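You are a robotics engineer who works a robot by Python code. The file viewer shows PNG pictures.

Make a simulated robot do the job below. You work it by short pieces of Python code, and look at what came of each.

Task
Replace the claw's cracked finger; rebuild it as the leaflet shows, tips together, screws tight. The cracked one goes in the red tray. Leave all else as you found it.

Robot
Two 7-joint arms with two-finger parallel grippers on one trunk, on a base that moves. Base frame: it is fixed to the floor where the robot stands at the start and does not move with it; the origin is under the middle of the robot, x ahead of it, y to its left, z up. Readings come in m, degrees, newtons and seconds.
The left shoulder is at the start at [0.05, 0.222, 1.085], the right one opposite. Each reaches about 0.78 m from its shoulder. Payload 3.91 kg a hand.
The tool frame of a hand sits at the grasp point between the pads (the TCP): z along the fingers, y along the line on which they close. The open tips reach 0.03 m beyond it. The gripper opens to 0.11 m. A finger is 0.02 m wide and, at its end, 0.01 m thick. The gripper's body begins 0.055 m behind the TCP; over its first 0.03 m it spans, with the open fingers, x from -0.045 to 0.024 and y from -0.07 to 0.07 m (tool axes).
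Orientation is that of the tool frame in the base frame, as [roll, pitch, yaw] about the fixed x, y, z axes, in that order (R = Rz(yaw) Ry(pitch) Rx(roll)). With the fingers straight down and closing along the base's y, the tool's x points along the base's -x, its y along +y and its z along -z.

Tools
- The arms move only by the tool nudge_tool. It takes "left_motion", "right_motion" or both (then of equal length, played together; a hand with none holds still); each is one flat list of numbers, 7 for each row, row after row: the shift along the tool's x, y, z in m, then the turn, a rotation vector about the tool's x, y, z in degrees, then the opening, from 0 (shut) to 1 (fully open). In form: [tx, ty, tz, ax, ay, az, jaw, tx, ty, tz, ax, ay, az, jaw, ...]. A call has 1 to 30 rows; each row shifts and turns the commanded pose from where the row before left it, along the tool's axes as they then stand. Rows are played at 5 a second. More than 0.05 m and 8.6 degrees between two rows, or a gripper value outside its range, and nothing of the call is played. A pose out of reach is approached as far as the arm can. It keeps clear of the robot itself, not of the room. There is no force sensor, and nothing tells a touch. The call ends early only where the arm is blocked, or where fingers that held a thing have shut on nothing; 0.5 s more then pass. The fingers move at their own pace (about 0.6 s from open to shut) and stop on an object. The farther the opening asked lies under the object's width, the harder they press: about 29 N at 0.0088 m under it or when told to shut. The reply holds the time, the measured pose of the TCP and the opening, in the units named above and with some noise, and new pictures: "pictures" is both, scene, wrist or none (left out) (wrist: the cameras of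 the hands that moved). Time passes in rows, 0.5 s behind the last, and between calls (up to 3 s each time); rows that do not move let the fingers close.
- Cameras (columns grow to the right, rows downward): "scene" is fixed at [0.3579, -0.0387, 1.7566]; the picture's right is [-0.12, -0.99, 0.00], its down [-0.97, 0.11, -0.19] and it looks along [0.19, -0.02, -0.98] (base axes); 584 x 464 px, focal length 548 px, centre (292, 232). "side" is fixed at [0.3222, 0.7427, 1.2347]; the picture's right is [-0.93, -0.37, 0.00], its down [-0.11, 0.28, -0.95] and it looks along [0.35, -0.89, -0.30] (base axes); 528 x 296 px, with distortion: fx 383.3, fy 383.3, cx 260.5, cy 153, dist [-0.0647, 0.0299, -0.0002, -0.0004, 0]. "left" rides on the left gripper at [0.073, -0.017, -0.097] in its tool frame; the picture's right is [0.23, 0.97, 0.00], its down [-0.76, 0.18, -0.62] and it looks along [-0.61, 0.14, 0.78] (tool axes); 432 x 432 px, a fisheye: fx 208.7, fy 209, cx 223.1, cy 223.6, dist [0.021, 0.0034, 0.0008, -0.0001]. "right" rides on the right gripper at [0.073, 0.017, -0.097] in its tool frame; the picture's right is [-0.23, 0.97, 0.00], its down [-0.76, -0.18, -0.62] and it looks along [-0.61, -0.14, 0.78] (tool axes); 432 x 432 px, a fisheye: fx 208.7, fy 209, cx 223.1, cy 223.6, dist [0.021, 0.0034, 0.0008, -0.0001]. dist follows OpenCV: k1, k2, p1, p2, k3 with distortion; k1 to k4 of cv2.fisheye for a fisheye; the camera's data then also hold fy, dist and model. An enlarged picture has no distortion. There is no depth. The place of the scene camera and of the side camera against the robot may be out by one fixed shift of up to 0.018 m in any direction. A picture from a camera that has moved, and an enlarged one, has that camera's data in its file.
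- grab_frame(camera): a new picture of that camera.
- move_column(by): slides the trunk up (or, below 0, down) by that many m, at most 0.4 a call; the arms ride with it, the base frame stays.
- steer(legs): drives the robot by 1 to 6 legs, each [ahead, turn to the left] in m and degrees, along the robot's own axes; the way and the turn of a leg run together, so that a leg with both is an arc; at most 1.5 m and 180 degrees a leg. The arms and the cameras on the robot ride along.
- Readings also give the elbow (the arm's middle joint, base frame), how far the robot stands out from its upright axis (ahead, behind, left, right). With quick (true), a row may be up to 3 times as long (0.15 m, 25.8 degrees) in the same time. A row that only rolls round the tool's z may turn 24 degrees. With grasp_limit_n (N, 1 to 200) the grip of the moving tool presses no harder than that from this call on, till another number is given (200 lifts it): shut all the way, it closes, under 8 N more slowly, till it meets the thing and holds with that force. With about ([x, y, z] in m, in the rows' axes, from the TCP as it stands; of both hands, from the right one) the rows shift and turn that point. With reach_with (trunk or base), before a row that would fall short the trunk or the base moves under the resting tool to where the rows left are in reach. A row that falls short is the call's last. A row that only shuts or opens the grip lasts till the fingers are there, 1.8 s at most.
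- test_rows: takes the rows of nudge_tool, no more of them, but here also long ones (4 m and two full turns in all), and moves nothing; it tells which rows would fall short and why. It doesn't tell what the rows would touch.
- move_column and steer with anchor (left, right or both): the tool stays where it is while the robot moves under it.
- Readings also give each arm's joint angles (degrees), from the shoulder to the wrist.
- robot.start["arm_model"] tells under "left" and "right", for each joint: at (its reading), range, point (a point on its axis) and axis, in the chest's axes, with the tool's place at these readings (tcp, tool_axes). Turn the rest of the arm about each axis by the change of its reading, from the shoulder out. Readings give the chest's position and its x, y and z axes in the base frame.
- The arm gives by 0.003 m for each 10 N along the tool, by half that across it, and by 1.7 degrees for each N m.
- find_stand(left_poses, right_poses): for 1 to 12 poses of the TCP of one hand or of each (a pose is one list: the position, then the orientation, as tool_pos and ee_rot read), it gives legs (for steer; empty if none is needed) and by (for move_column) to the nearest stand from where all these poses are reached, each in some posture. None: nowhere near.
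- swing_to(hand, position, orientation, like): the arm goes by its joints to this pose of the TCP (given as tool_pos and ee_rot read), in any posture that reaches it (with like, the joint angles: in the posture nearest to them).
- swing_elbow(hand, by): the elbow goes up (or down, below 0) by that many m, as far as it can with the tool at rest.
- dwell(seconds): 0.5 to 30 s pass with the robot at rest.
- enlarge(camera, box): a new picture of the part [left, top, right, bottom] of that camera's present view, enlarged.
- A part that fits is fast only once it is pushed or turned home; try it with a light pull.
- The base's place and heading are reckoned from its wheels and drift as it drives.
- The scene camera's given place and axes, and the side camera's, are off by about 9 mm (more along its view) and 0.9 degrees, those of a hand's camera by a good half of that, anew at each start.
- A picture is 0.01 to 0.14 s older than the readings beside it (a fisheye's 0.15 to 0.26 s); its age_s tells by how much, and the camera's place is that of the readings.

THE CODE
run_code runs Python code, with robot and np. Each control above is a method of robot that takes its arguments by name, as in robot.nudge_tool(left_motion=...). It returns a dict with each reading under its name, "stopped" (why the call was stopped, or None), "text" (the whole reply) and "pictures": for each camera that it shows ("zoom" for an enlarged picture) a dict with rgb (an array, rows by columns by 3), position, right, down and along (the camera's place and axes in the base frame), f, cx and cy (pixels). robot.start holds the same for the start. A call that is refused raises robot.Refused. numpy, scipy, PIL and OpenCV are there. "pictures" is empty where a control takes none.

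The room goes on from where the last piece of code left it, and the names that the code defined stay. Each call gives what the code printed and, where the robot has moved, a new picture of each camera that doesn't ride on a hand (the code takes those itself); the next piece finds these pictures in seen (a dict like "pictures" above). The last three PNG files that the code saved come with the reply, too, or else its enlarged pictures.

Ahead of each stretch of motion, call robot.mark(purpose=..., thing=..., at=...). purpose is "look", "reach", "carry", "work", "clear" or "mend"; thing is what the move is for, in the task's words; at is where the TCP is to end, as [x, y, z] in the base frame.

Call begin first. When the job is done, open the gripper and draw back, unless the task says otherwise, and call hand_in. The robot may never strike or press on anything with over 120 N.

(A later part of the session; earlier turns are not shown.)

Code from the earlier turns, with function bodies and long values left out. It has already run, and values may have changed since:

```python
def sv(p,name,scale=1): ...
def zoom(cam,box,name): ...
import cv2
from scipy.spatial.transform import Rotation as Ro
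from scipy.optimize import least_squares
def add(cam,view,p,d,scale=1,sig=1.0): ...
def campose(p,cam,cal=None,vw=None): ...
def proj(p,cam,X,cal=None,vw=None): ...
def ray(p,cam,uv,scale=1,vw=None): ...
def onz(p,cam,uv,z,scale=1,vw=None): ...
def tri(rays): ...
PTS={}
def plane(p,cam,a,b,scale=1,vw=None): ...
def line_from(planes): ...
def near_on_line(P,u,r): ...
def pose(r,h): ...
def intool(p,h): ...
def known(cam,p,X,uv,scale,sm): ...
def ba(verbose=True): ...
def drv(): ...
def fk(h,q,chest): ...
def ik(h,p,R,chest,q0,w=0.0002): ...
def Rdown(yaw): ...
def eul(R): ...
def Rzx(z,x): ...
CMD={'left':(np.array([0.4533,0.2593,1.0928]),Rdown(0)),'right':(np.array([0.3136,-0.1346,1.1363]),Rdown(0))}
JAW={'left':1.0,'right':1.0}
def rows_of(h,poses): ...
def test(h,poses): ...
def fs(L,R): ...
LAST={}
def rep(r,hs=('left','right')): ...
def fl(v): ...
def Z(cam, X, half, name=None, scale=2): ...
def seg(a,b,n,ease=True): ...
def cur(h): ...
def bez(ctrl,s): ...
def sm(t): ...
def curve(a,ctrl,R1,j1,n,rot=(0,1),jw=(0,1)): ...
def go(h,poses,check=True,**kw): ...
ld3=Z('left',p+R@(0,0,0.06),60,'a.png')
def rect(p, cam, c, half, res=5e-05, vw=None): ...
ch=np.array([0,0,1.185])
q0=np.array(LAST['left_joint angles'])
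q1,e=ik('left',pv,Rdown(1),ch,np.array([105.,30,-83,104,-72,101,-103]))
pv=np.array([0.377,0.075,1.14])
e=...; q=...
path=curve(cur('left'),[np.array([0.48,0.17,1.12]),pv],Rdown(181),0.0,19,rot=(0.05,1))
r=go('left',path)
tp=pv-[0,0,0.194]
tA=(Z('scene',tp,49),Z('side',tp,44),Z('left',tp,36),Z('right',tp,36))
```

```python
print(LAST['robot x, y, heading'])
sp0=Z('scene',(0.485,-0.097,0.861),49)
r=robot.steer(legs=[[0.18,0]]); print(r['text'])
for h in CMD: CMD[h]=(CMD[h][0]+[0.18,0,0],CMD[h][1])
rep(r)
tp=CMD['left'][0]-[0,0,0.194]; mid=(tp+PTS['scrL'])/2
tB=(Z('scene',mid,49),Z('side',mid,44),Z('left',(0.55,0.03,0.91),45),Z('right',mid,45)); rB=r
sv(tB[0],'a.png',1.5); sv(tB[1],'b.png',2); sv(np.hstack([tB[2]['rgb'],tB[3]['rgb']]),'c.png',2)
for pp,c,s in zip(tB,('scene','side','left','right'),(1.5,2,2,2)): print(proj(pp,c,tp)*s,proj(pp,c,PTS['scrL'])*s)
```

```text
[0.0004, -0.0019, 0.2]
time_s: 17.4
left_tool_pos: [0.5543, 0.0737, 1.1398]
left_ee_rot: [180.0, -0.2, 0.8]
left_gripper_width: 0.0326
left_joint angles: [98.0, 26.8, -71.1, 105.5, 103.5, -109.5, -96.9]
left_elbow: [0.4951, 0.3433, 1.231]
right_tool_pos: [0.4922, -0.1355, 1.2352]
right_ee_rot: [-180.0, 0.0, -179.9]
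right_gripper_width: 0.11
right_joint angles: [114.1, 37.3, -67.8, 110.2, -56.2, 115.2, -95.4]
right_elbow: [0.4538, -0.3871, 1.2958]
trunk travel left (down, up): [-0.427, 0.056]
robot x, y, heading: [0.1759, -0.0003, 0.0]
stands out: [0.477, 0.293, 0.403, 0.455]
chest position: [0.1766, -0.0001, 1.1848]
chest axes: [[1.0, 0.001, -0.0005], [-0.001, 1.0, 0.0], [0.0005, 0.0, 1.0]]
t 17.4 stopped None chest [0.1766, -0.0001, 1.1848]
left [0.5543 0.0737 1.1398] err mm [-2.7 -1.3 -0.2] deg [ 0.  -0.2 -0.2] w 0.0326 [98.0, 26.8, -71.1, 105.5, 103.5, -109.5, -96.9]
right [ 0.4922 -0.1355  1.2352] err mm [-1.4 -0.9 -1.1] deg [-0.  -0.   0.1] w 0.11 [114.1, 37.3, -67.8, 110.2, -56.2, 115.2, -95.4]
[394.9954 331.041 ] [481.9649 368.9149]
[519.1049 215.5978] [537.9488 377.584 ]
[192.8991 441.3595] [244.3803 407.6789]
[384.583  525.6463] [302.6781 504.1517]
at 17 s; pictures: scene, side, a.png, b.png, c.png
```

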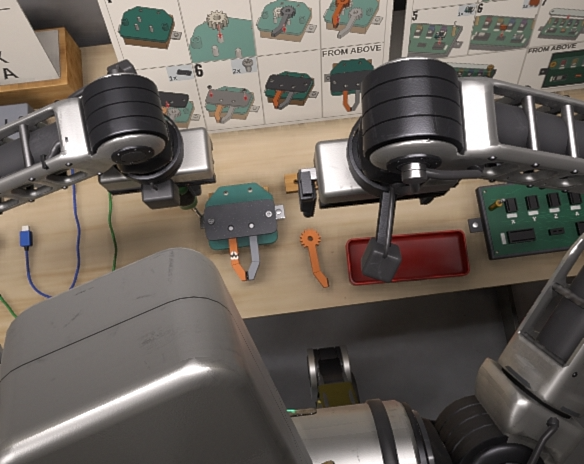

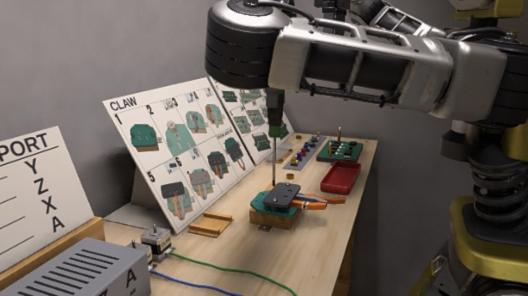

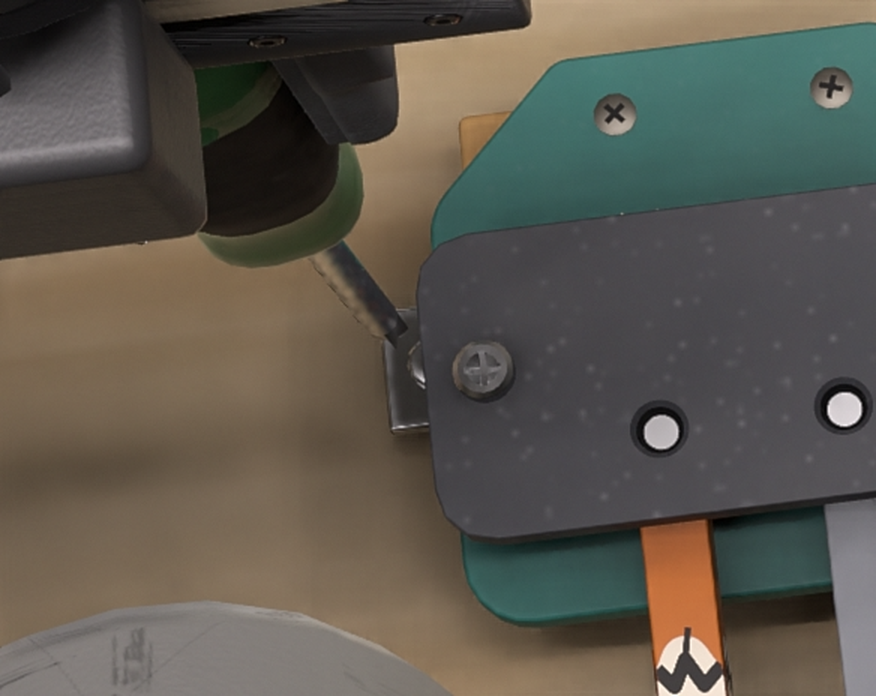

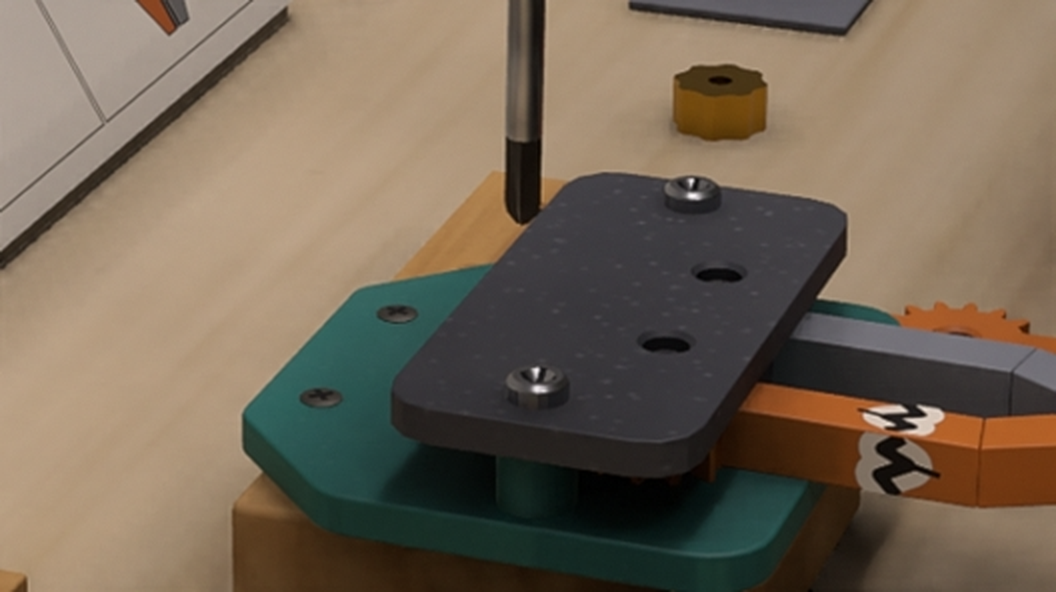

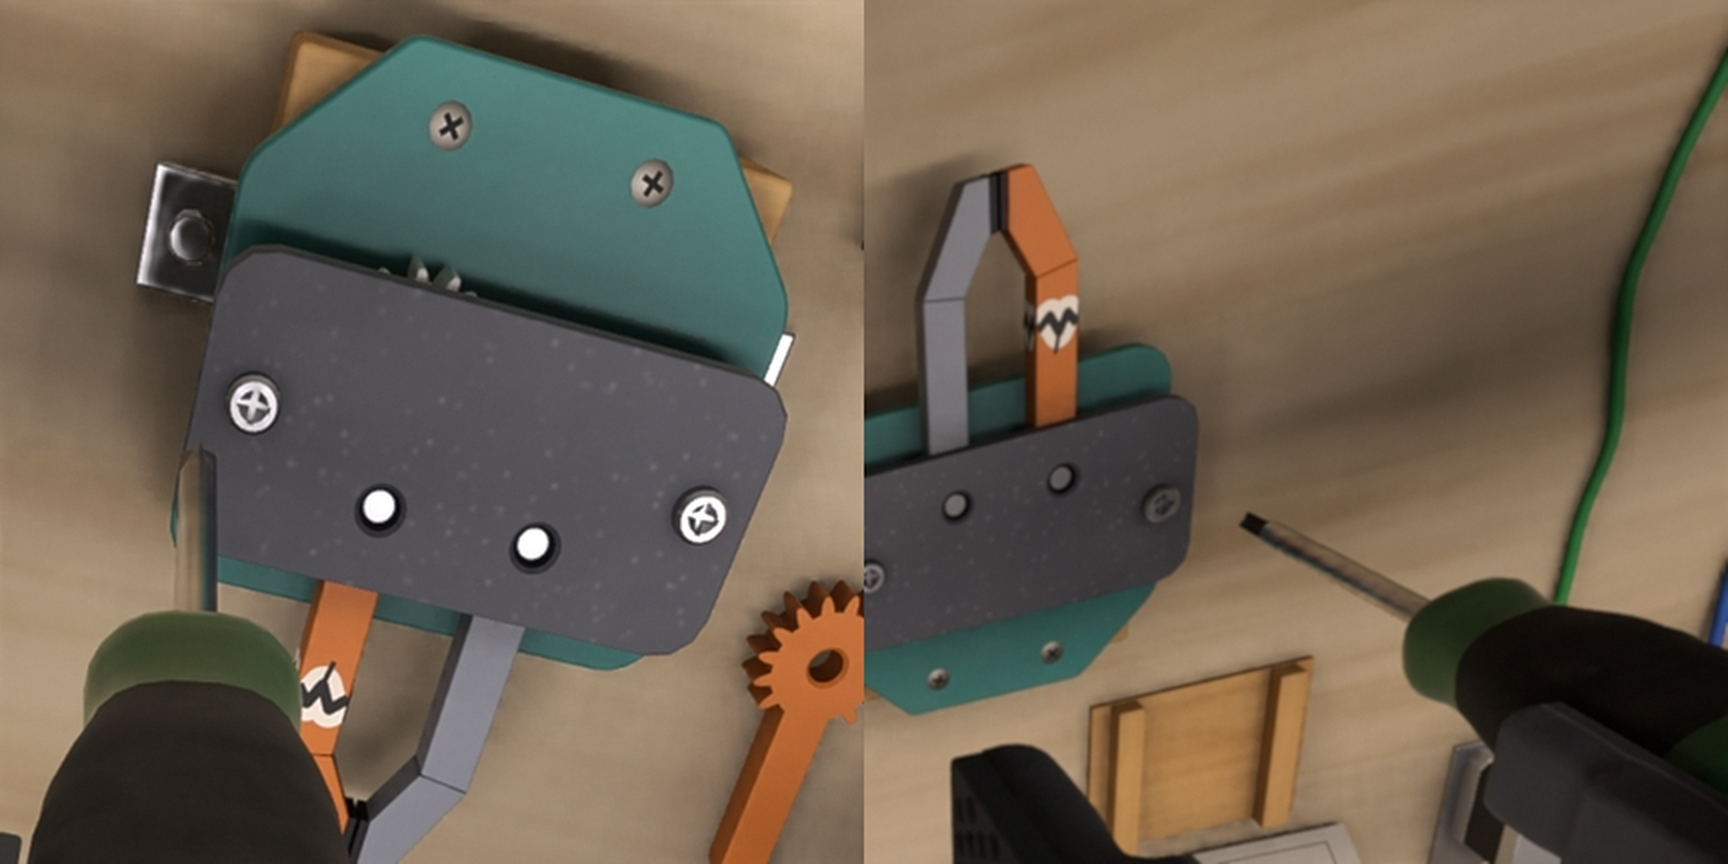

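```python
def resect(p,cam,d,scale=1,st=0.002,sr=0.25):
    def f(v): return np.concatenate([(proj(p,cam,PTS[n],None,v)-np.array(uv)/scale)/0.7 for n,uv in d.items()]+[v[:3]/st,v[3:]/np.radians(sr)])
    s=least_squares(f,np.zeros(6),x_scale=1e-3); R=np.array([p['right'],p['down'],p['along']]).T
    print('resect',cam,R@s.x[:3]*1000,np.degrees(R@s.x[3:]),np.round(s.fun[:-6],1)); return s.x
oL=dict(scrL=(254,407),scrR=(703,519),holeL=(380,509),holeR=(535,547),psL=(451,125),psR=(652,183),boltL=(190,237),spH=(828,666),gKi=(420,775),gKo=(465,793),oKi=(334,755))
oR=dict(scrL=(1163-864,505),holeL=(1062-864,480),holeR=(957-864,506),psL=(1051-864,652),psR=(938-864,679),gKi=(966-864,297),gKo=(923-864,302),oKi=(1038-864,277),oKo=(1077-864,259),rest1=(1312-864,658))
vL=resect(tB[2],'left',oL,2); vR=resect(tB[3],'right',oR,2)
rays=[ray(tB[0],'scene',(403,339),1.5),ray(tB[1],'side',(522,223),2),ray(tB[2],'left',(199,460),2,vL),ray(tB[3],'right',(380,519),2,vR)]
print(tri(rays)); print(tri(rays[:2]))
print(tri([ray(tB[0],'scene',(482.5,368.5),1.5),ray(tB[1],'side',(537.5,376.5),2)]),PTS['scrL'])
for h in ('left','right'):
    p,R,_=fk(h,r[h+'_joint angles'],np.array(r['chest position'])); print(p,np.degrees(Ro.from_matrix(R@CMD[h][1].T).as_rotvec()))
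```

```text
resect left [-0.1808  1.9069 -0.6551] [-0.1048  0.0904 -0.0747] [-1.  -0.5 -0.4 -0.9 -0.7  0.8 -0.4  1.1 -0.3  0.1  0.3 -1.1  2.3  0.1 -1.   0.6  1.2  0.5  1.6 -1.  -1.6  0.6]
resect right [ 1.0517  1.3888 -0.4421] [-0.0225  0.0278  0.1391] [-0.4 -0.4  1.2 -0.4  0.4 -0.2 -0.5  0.6 -0.5  0.4 -1.5  0.2  1.2  0.4 -0.5  0.3  0.9 -0.1 -0.2 -0.9]
(array([0.5552, 0.0747, 0.9454]), [0.0009723411009315372, 0.0013876722381330436, 0.0015739910392124886, 0.0002701459410498384])
(array([0.5563, 0.0741, 0.9443]), [0.0004543072705755026, 0.00045430727057519727])
(array([0.5567, 0.0649, 0.9124]), [5.535901632941472e-05, 5.535901632930267e-05]) [0.5567 0.065  0.9122]
[0.5532 0.0747 1.1397] [ 0.0517 -0.0572 -0.117 ]
[ 0.4905 -0.1348  1.2359] [0.049  0.0012 0.0092]
at 17 s; pictures: none, as the robot has not moved
```

```python
from PIL import ImageDraw
def crop(p,cam,X,size_m,out=400,vw=None,marks=()):
    c=proj(p,cam,X,None,vw); t,R=campose(p,cam,None,vw); d=(np.array(X)-t)@R[:,2]; k=out/(size_m*p['f']/d)
    M=np.array([[k,0,out/2-k*(c[0]-0.5)-0.5],[0,k,out/2-k*(c[1]-0.5)-0.5]])
    q=dict(p); q['rgb']=cv2.warpAffine(p['rgb'],M,(out,out),flags=cv2.INTER_CUBIC); q['f']=p['f']*k; q['cx']=(p['cx']-c[0])*k+out/2; q['cy']=(p['cy']-c[1])*k+out/2
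    return q
def gam(im,g=0.7): return (255*(im/255.)**g).astype(np.uint8)
def draw(q,cam,polys,vw=None,col=(0,255,0),g=0.7):
    im=np.ascontiguousarray(gam(q['rgb'],g))
    for pl_ in polys:
        uv=proj(q,cam,np.array(pl_),None,vw)-0.5
        cv2.polylines(im,[np.round(uv*16).astype(np.int32)],False,col,1,cv2.LINE_AA,4)
    return im
def tipmodel(T,R):
    return [[T+R@np.array([a*0.0028,b*0.0028,-0.015]),T+R@np.array([a*0.0027,b*0.0027,-0.0025]),T+R@np.array([a*0.0006,b*0.0006,0]),T] for a,b in ((1,0),(-1,0),(0,1),(0,-1))]
T=np.array([0.5562,0.0745,0.9448]); R=CMD['left'][1]
ims=[]
for c,vw,hf in (('scene',None,30),('side',None,30),('left',vL,25),('right',vR,25)):
    q=crop(Z(c,T,hf),c,T,0.024,400,vw); ims.append(np.vstack([gam(q['rgb']),draw(q,c,tipmodel(T,R),vw)]))
sv(np.hstack(ims),'a.png')
```

```text
at 17 s; pictures: a.png
```

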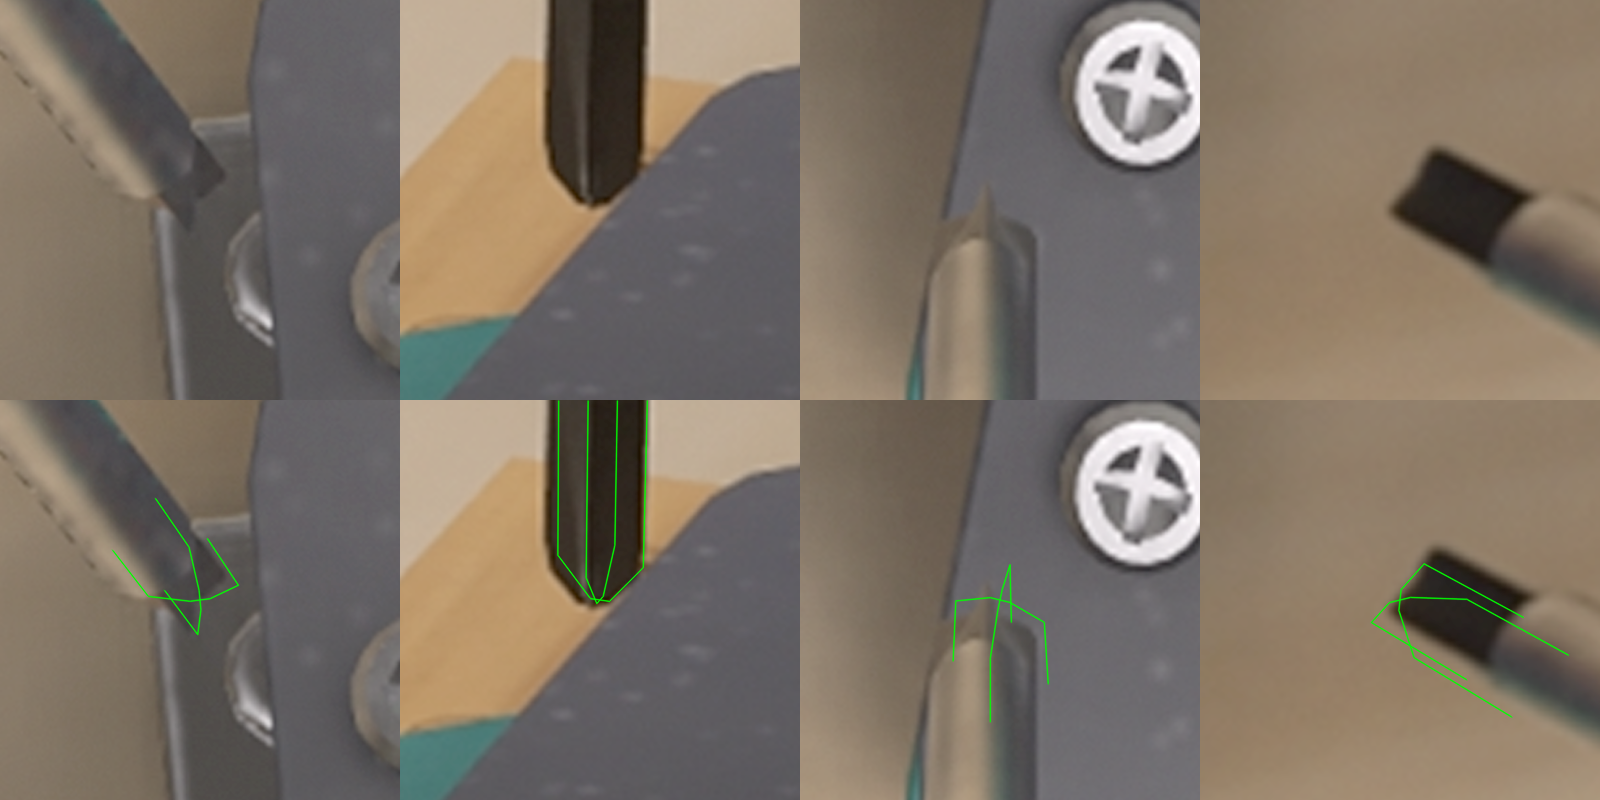

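```python
rays=[]
for c,vw,hf,d in (('scene',None,30,(-10,-6)),('side',None,30,(-6,3)),('left',vL,25,(-18,18)),('right',vR,25,(17,-14))):
    q=crop(Z(c,T,hf),c,T,0.024,400,vw); rays.append(ray(q,c,(200+d[0],200+d[1]),1,vw))
print(tri(rays),tri(rays[:2]),tri(rays[:2]+rays[3:]))
print(tB[2]['age_s'],tB[0]['age_s'],tB[3]['age_s'])
```

```text
(array([0.5558, 0.0753, 0.9452]), [0.0007214103662114655, 0.0004988199821227228, 0.0007854752025126286, 0.00031071301149457765]) (array([0.5565, 0.075 , 0.9448]), [0.00010732367332619625, 0.0001073236733262202]) (array([0.5562, 0.0752, 0.9449]), [0.0004498311297374931, 0.0001330094360880371, 0.0005593934405658626])
0.166 0.033 0.155
at 17 s; pictures: 131_zoom.png, 133_zoom.png, 135_zoom.png
```

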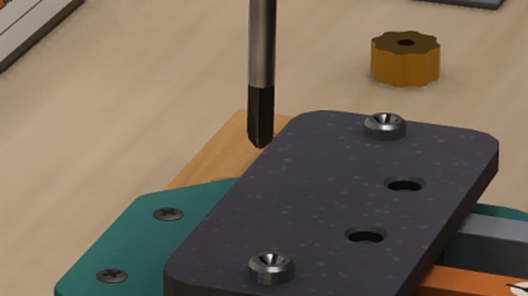

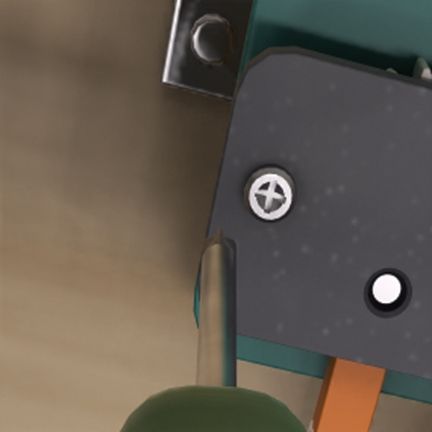

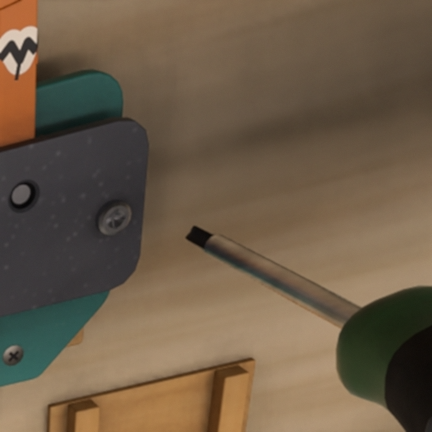

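```python
CMD['left']=(np.array([0.554,0.0748,1.140]),Rdown(180.94)); CMD['right']=(np.array([0.4908,-0.1348,1.2363]),Rdown(-0.06))
def go2(pl_,pr_,check=True,**kw):
    kk=dict(left_motion=rows_of('left',pl_),right_motion=rows_of('right',pr_))
    if check:
        t=robot.test_rows(**kk)['text']
        if 'would fall short' in t: print(t); raise RuntimeError('short')
    r=robot.nudge_tool(**kk,**kw)
    for h,ps in (('left',pl_),('right',pr_)): CMD[h]=(ps[-1][0].copy(),ps[-1][1].copy()); JAW[h]=ps[-1][2]
    rep(r)
    if r['stopped']: print(r['text']); raise RuntimeError('stopped')
    return r
T=np.array([0.5565,0.075,0.9448]); T1=PTS['scrL']+[0,0,0.003]
p1=CMD['left'][0]+T1-T
robot.mark(purpose='reach',thing='left screw, with the screwdriver',at=fl(p1))
r=go2(curve(cur('left'),[p1+[0,0,0.015],p1],Rdown(181),0.0,11),curve(cur('right'),[np.array([0.495,-0.235,1.15]),np.array([0.50,-0.235,1.0])],Rdown(0),0.66,11))
def look_tip(T,cams=('scene','side','left','right'),size=0.03,name='a.png',model=True):
    ims=[]; Q={}
    for c in cams:
        q=crop(Z(c,T,30 if c in('scene','side') else 25),c,T,size,400); Q[c]=q
        ims.append(np.vstack([gam(q['rgb']),draw(q,c,tipmodel(T,CMD['left'][1]))]) if model else gam(q['rgb']))
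    sv(np.hstack(ims),name); return Q
Q=look_tip(T1)
```

```text
t 19.8 stopped None chest [0.1767, -0.0001, 1.185]
left [0.5559 0.0636 1.1096] err mm [ 1.7 -1.2 -0.8] deg [ 0.  -0.2 -0.2] w 0.0326 [102.4, 27.5, -82.0, 107.0, 104.6, -99.7, -97.7]
right [ 0.5005 -0.2368  0.9986] err mm [ 0.5 -1.8 -1.4] deg [ 0.2 -0.2  0.3] w 0.073 [96.2, 67.2, -95.9, 132.6, -88.5, 88.1, -114.9]
at 20 s; pictures: scene, side, a.png
```

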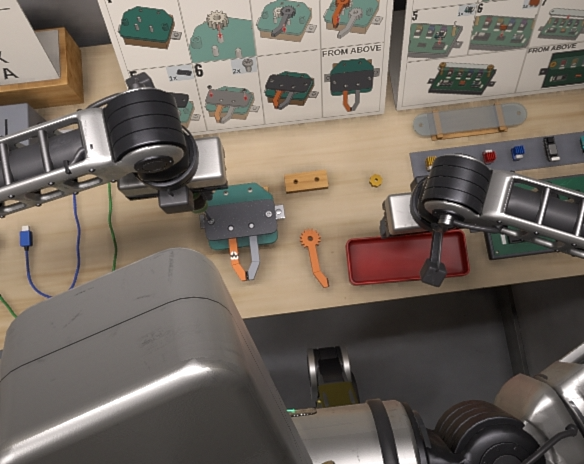

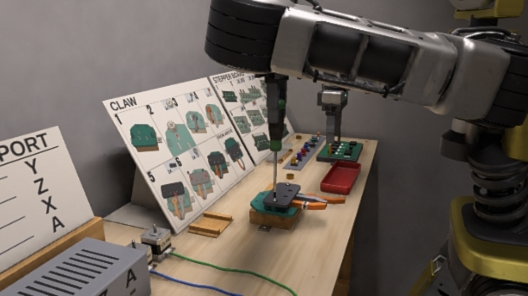

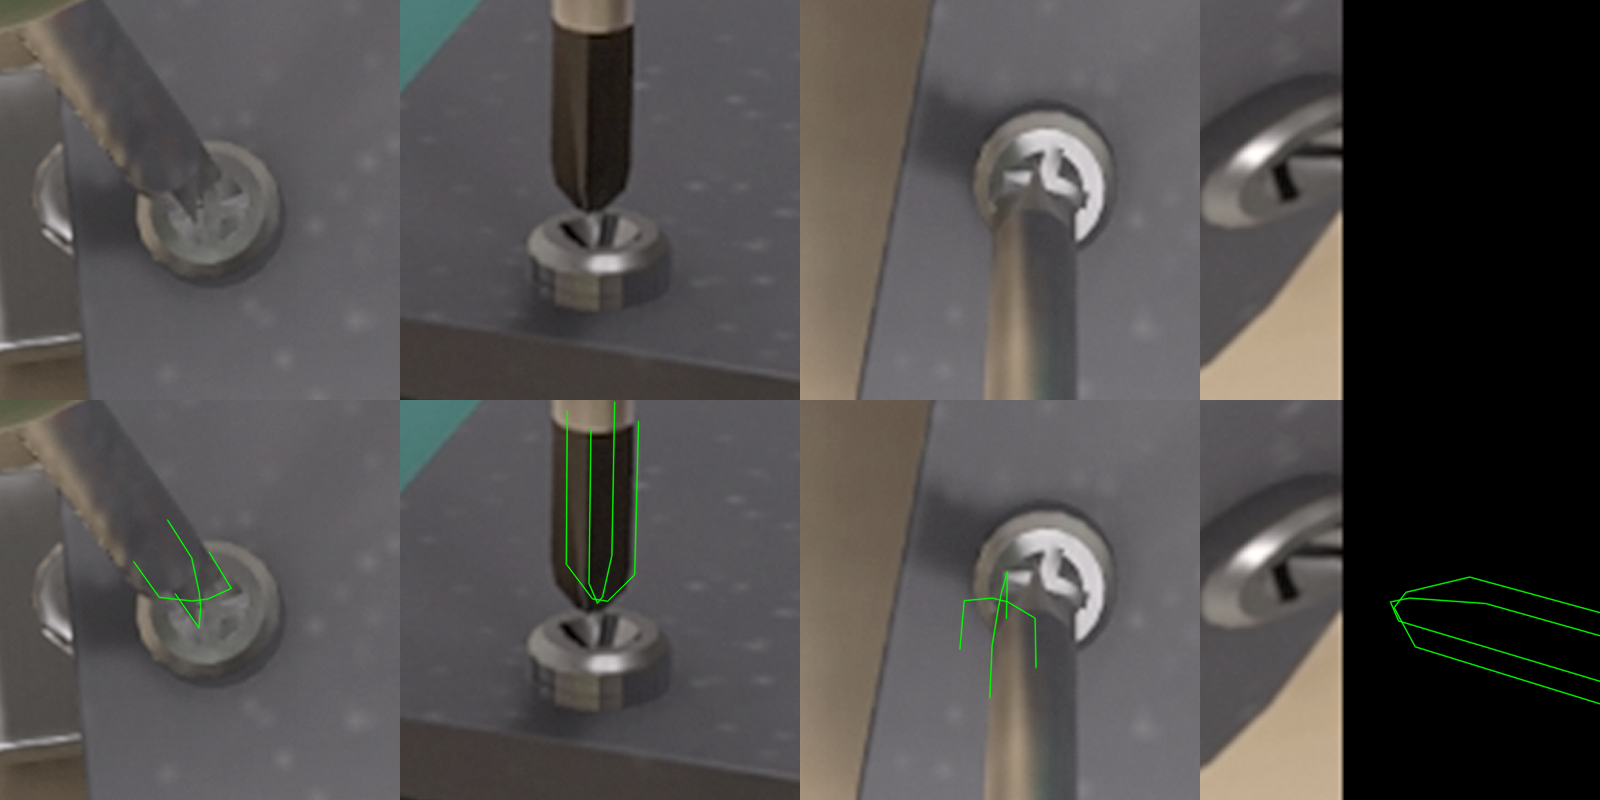

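```python
def tip_from(Q,**d): 
    X,e=tri([ray(Q[c],c,(200+v[0],200+v[1])) for c,v in d.items()]); print('tip',X,np.round(np.array(e)*1000,2)); return X
T=tip_from(Q,scene=(-8,-6),side=(-8,11))
OFF=CMD['left'][0]-T; print(OFF)
p2=PTS['scrL']+OFF-[0,0,0.0055]
robot.mark(purpose='work',thing='left screw',at=fl(p2))
r=go('left',curve(cur('left'),[p2+[0,0,0.007],p2],Rdown(181),0.0,4))
Q=look_tip(PTS['scrL'],('scene','side','left'),0.04)
```

```text
tip [0.5572 0.0656 0.9146] [0.12 0.12]
[-0.003  -0.0008  0.1959]
t 20.8 stopped None chest [0.1765, -0.0001, 1.1851]
left [0.5541 0.0632 1.1059] err mm [ 0.4 -1.   3.3] deg [-0.1 -0.2 -0.1] w 0.0326 [101.9, 27.6, -82.2, 107.6, 103.9, -99.2, -97.3]
at 21 s; pictures: scene, side, a.png
```

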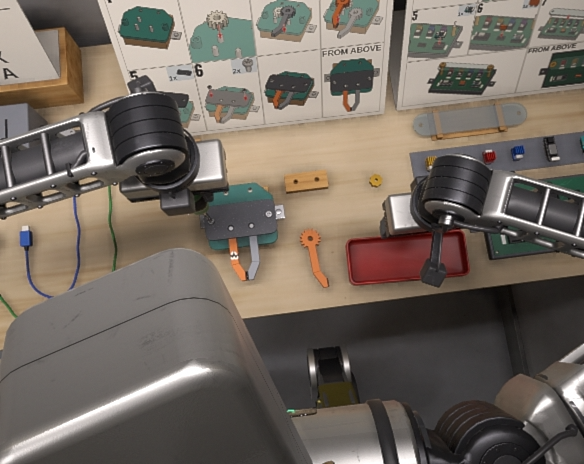

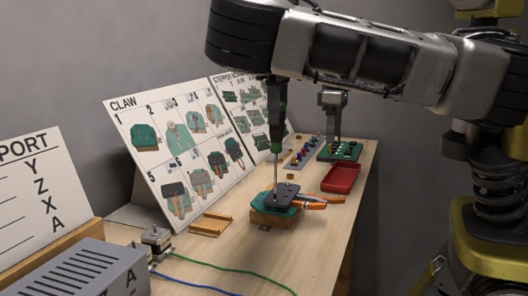

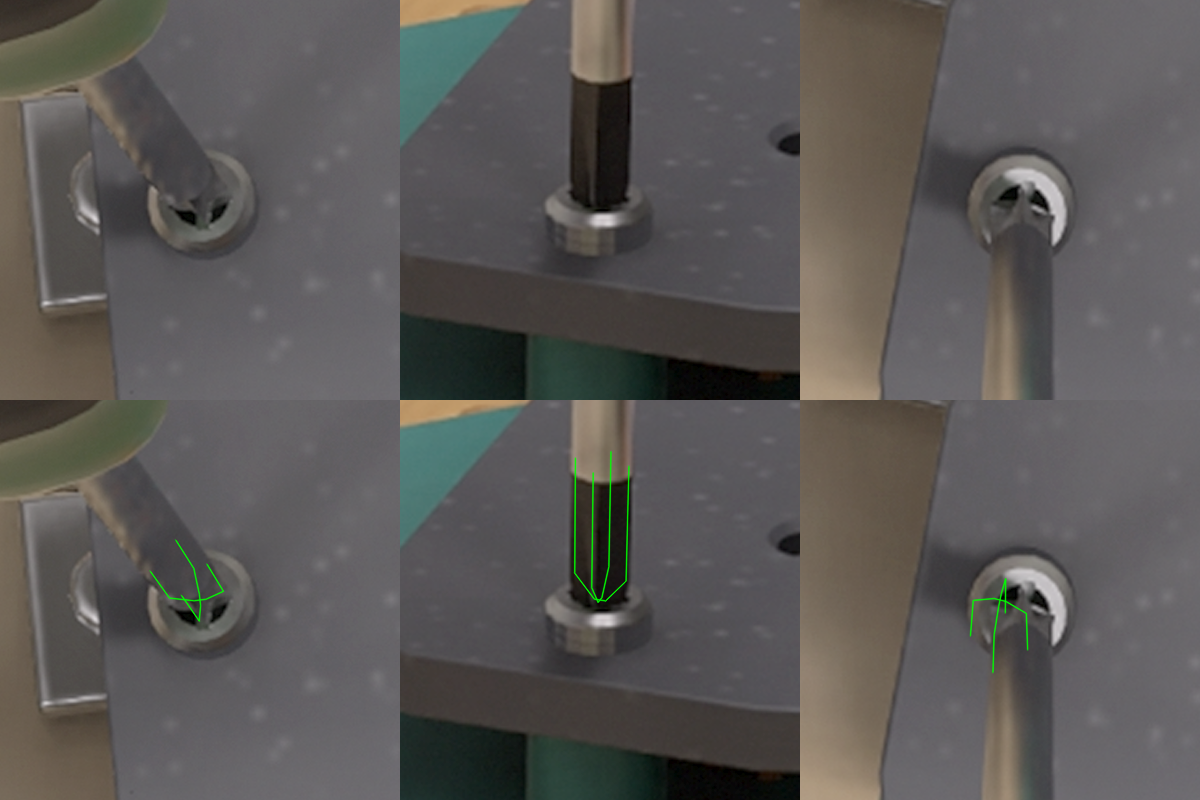

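```python
YAW={'left':181.0}
def rollpath(dyaw,dz=0.0,step=20,xy=None,ramp=True):
    p,R,j=cur('left'); y0=YAW['left']
    n=max(2,int(np.ceil(abs(dyaw)/step))+(1 if ramp else 0)); w=np.ones(n)
    if ramp: w[0]=w[-1]=0.5
    s=np.cumsum(w)/w.sum(); d=np.array([0,0,dz]) if xy is None else np.array([xy[0]-p[0],xy[1]-p[1],dz])
    return [(p+d*k,Rdown(y0+dyaw*k),j) for k in s]
def roll(dyaw,dz=0.0,step=20,**kw):
    ps=rollpath(dyaw,dz,step,**kw); YAW['left']+=dyaw
    return go('left',ps)
r=roll(45,0.0002,12)
Q=look_tip(PTS['scrL'],('scene','side','left'),0.03,model=False)
```

```text
t 22.4 stopped None chest [0.1777, 0.0003, 1.1837]
left [0.553  0.0629 1.1062] err mm [-0.7 -1.3  3.4] deg [-0.34 -0.64  0.2 ] w 0.0326 [104.8, 27.9, -85.3, 107.8, 105.6, -96.5, -52.6]
at 22 s; pictures: scene, side, a.png
```

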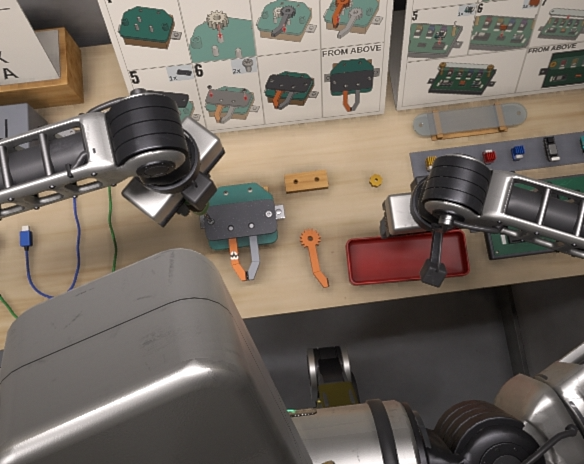

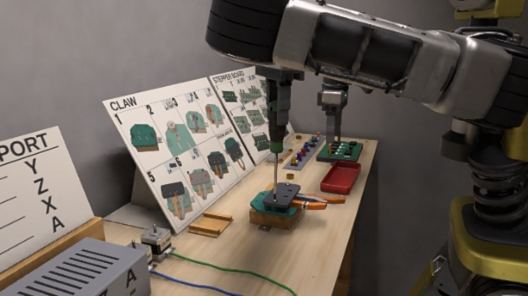

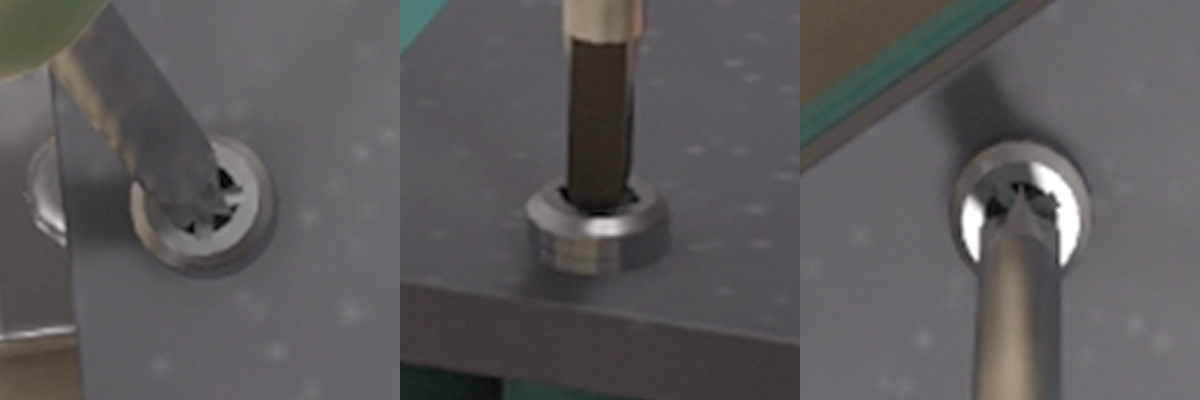

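```python
ims=[]
for c,hf in (('scene',15),('side',15),('left',12)):
    zz=Z(c,PTS['scrL'],hf); ims.append(gam(crop(zz,c,PTS['scrL'],0.018,500)['rgb']))
sv(np.hstack(ims),'a.png')
p,R=CMD['left']
zz=Z('left',p+R@(0,0,0.06),60,'b.png')
zz=Z('side',p+R@(0,0,0.08),130,'c.png')
```

```text
at 22 s; pictures: a.png, b.png, c.png
```

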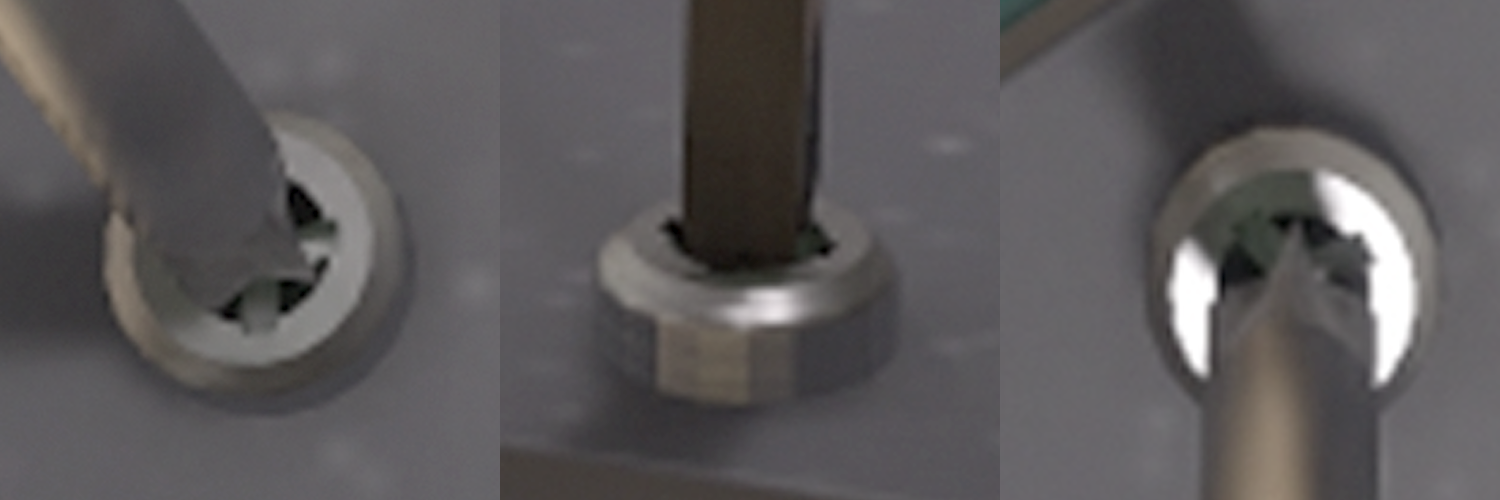

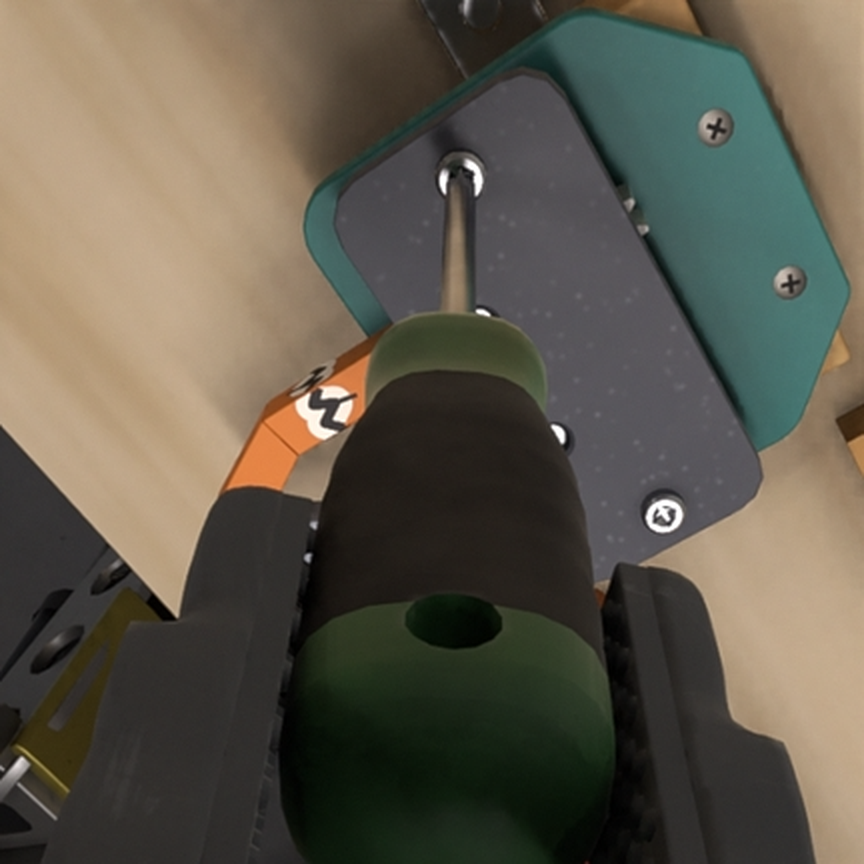

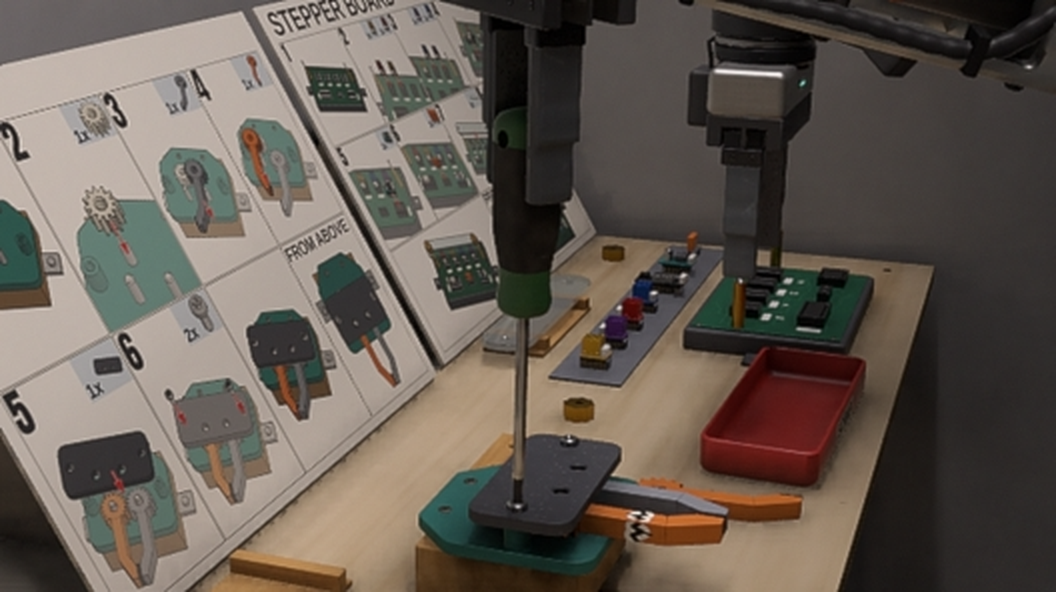

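```python
p,R,j=cur('left')
ps=[(p-[0,0,0.0015],R,j),(p-[0,0,0.003],R,j)]+[(p-[0,0,0.003],Rdown(YAW['left']+a),j) for a in np.arange(1,9)*75/8]
YAW['left']+=75
r=go('left',ps)
def screwpic(X,name='a.png',cams=('scene','side','left'),size=0.02):
    ims=[]; Q={}
    for c in cams:
        zz=Z(c,X,15 if c!='right' else 30); Q[c]=crop(zz,c,X,size,450); ims.append(gam(Q[c]['rgb']))
    sv(np.hstack(ims),name); return Q
Q=screwpic(PTS['scrL'])
```

```text
t 24.8 stopped None chest [0.1772, -0.0015, 1.1846]
left [0.555  0.0624 1.1043] err mm [ 1.3 -1.8  4.5] deg [-0.31 -1.23 -0.29] w 0.0326 [110.9, 28.0, -92.4, 108.1, 108.8, -90.8, 20.7]
at 25 s; pictures: scene, side, a.png
```

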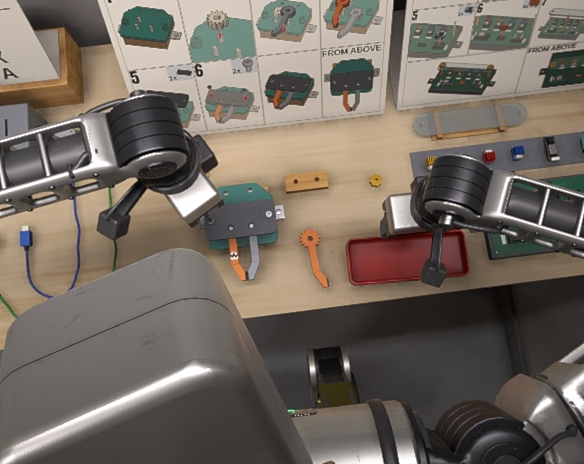

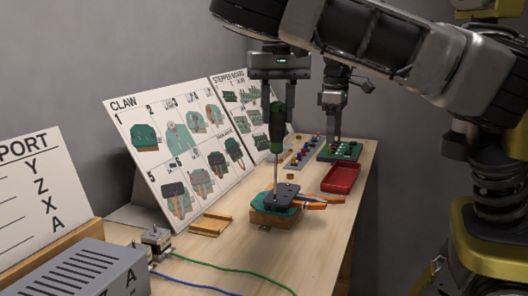

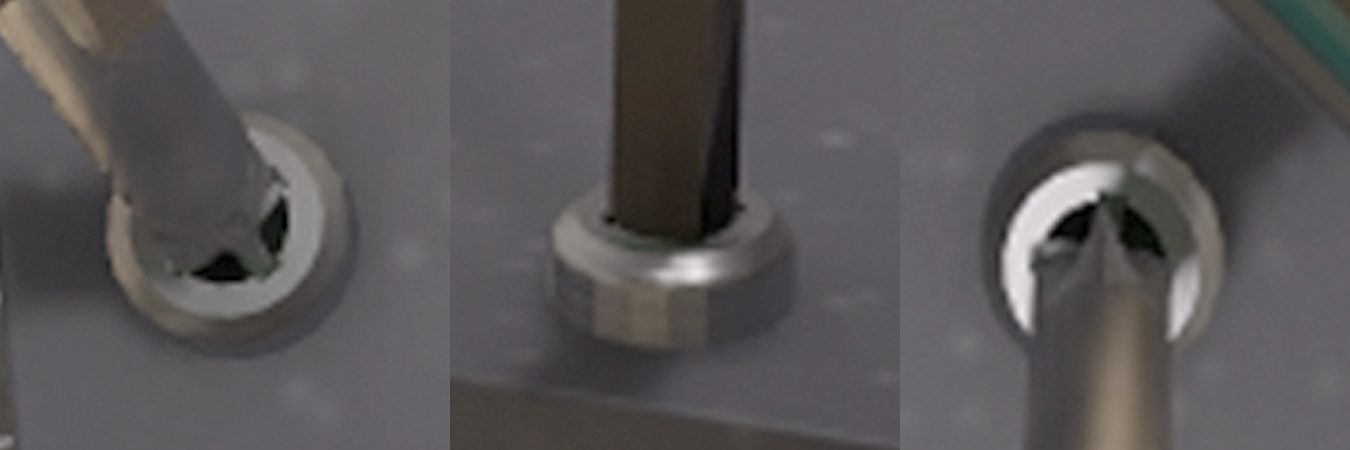

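```python
def grip_pic():
    return robot.enlarge(camera='left',box=[182,98,254,170])['pictures']['zoom']
def gripcmp(ps,name='b.png'):
    ims=[]
    for z in ps:
        q=crop(intool(z,'left'),'left',np.array([0,0,0.194]),0.04,400)
        ims.append(draw(q,'left',tipmodel(np.array([0,0,0.194]),np.eye(3))))
    sv(np.hstack(ims),name)
gp=grip_pic()
gripcmp([ld3,tA[2],tB[2],gp])
p,R,_=fk('left',r['left_joint angles'],np.array([0.1767,0,1.185])); print(p,np.degrees(Ro.from_matrix(R@CMD['left'][1].T).as_rotvec()),r['chest axes'])
```

```text
[0.5539 0.063  1.105 ] [-0.3844 -1.1133 -0.2363] [[1.0, 0.001, 0.0003], [-0.001, 1.0, 0.0002], [-0.0003, -0.0002, 1.0]]
at 25 s; pictures: b.png
```

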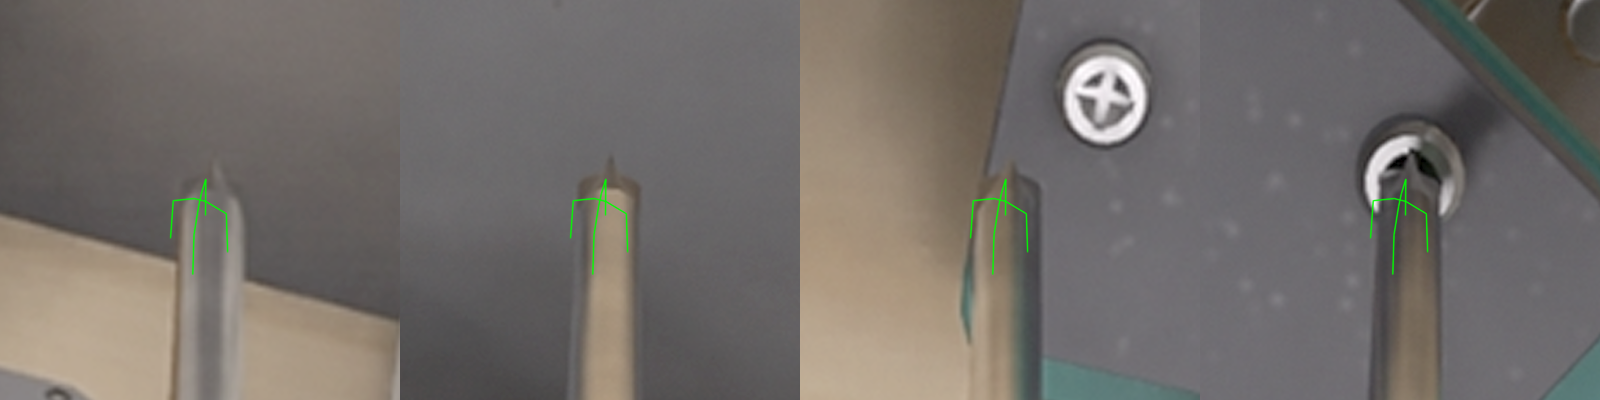

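```python
TIP=np.array([0.0026,0,0.195]); BIAS=np.array([-0.0006,-0.0008,0.0009])
def tpose(T,yaw): 
    R=Rdown(yaw); return (np.array(T)+BIAS-R@TIP,R,0.0)
def tipcmd(): return CMD['left'][0]+CMD['left'][1]@TIP-BIAS
def tgo(seq):
    # seq of (tip position, yaw); rows are given about the tip
    ps=[tpose(T,y) for T,y in seq]
    t=robot.test_rows(left_motion=rows_of('left',ps))['text']
    if 'would fall short' in t: print(t); raise RuntimeError('short')
    T0,y0=tipcmd(),YAW['left']; rows=[]; quick=False
    for T,y in seq:
        d=Rdown(y0).T@(np.array(T)-T0); d[np.abs(d)<2e-6]=0
        if abs(y-y0)>8.55 and np.any(d!=0): quick=True
        rows+=fl(np.round(d,6))+[0.0,0.0,float(round(-(y-y0),5)),0.0]; T0,y0=np.array(T),y
    try: r=robot.nudge_tool(left_motion=rows,about=fl(TIP))
    except robot.Refused as e:
        print('refused:',e); 
        if not quick: raise
        r=robot.nudge_tool(left_motion=rows,about=fl(TIP),quick=True)
    CMD['left']=ps[-1][:2]; YAW['left']=seq[-1][1]; rep(r,('left',))
    if r['stopped']: print(r['text']); raise RuntimeError('stopped')
    return r
def turnseq(T0,y0,T1,y1,step=20):
    n=max(2,int(np.ceil(abs(y1-y0)/step))+1); w=np.ones(n); w[0]=w[-1]=0.5; s=np.cumsum(w)/w.sum()
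    return [(np.array(T0)+(np.array(T1)-T0)*k,y0+(y1-y0)*k) for k in s]
S=PTS['scrL'].copy(); print(tipcmd()-S)
Ta=S-[0,0,0.008]
r=tgo([(Ta,309)]+turnseq(Ta,309,Ta+[0,0,0.0005],436,18))
Q=screwpic(S)
```

```text
[-0.0038  0.0022 -0.0083]
t 27.4 stopped None chest [0.177, -0.0015, 1.1845]
left [0.5593 0.0674 1.1059] err mm [2.6 0.6 5.3] deg [-0.53 -0.07 -0.1 ] w 0.0326 [123.1, 26.6, -107.0, 107.0, 118.0, -80.7, 149.6]
at 27 s; pictures: scene, side, a.png
```

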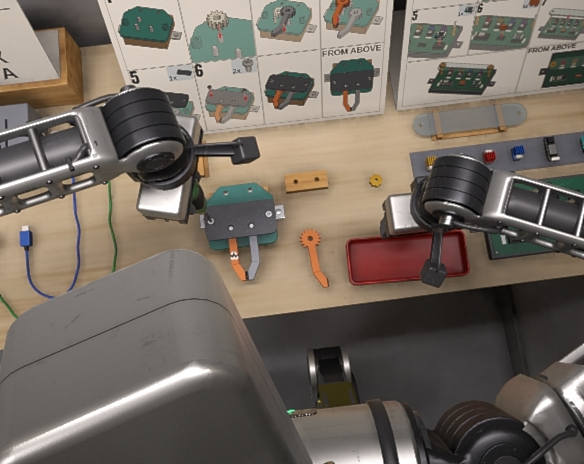

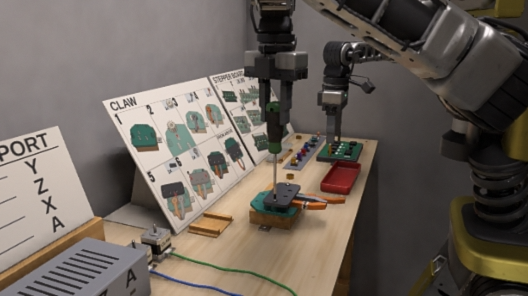

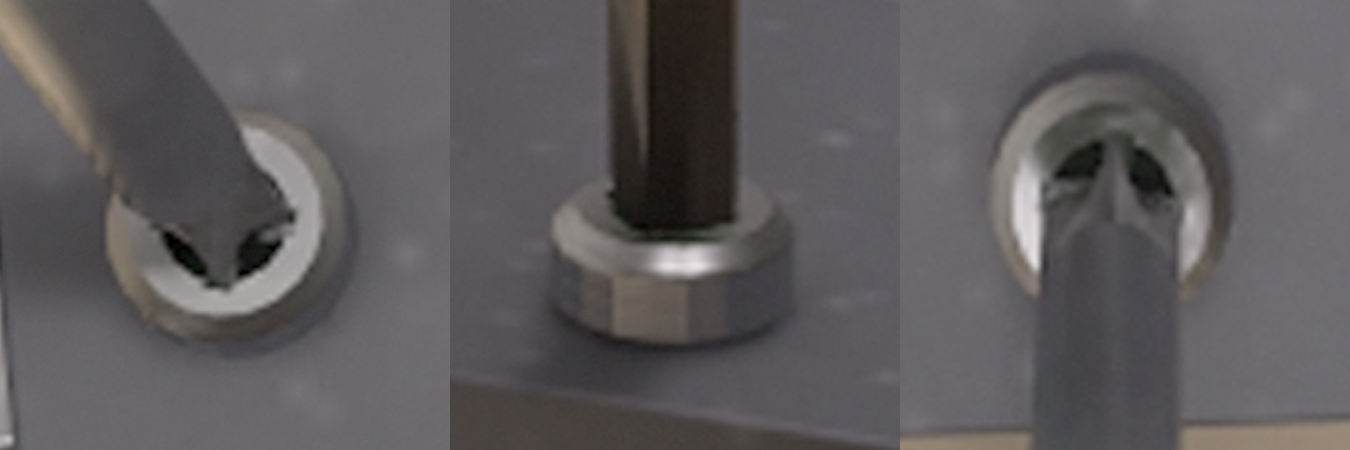

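```python
def headz(name_or_X,show=None):
    X=PTS[name_or_X] if isinstance(name_or_X,str) else name_or_X
    return crop(Z('side',X+[0,0,0.002],15),'side',X+[0,0,0.002],0.024,400)
def rewind(S,h,y1,depth=0.008):
    y0=YAW['left']; up=S+[0,0,h+0.002]; T0=tipcmd()
    return [((T0+up)/2+[0,0,0.001],y0),(up,y0)]+turnseq(up,y0,up,y1,23.5)+[(S+[0,0,h-0.003],y1),(S+[0,0,h-depth],y1)]
r=tgo(rewind(S,0.0004,158))
Q=screwpic(S); H=[headz('scrL')]
```

```text
t 31.0 stopped None chest [0.1767, -0.0014, 1.1846]
left [0.5539 0.065  1.105 ] err mm [ 0.2 -0.2  4.5] deg [-0.26 -0.65 -0.1 ] w 0.0325 [99.4, 27.6, -79.4, 107.9, 102.2, -101.2, -119.8]
at 31 s; pictures: scene, side, a.png
```

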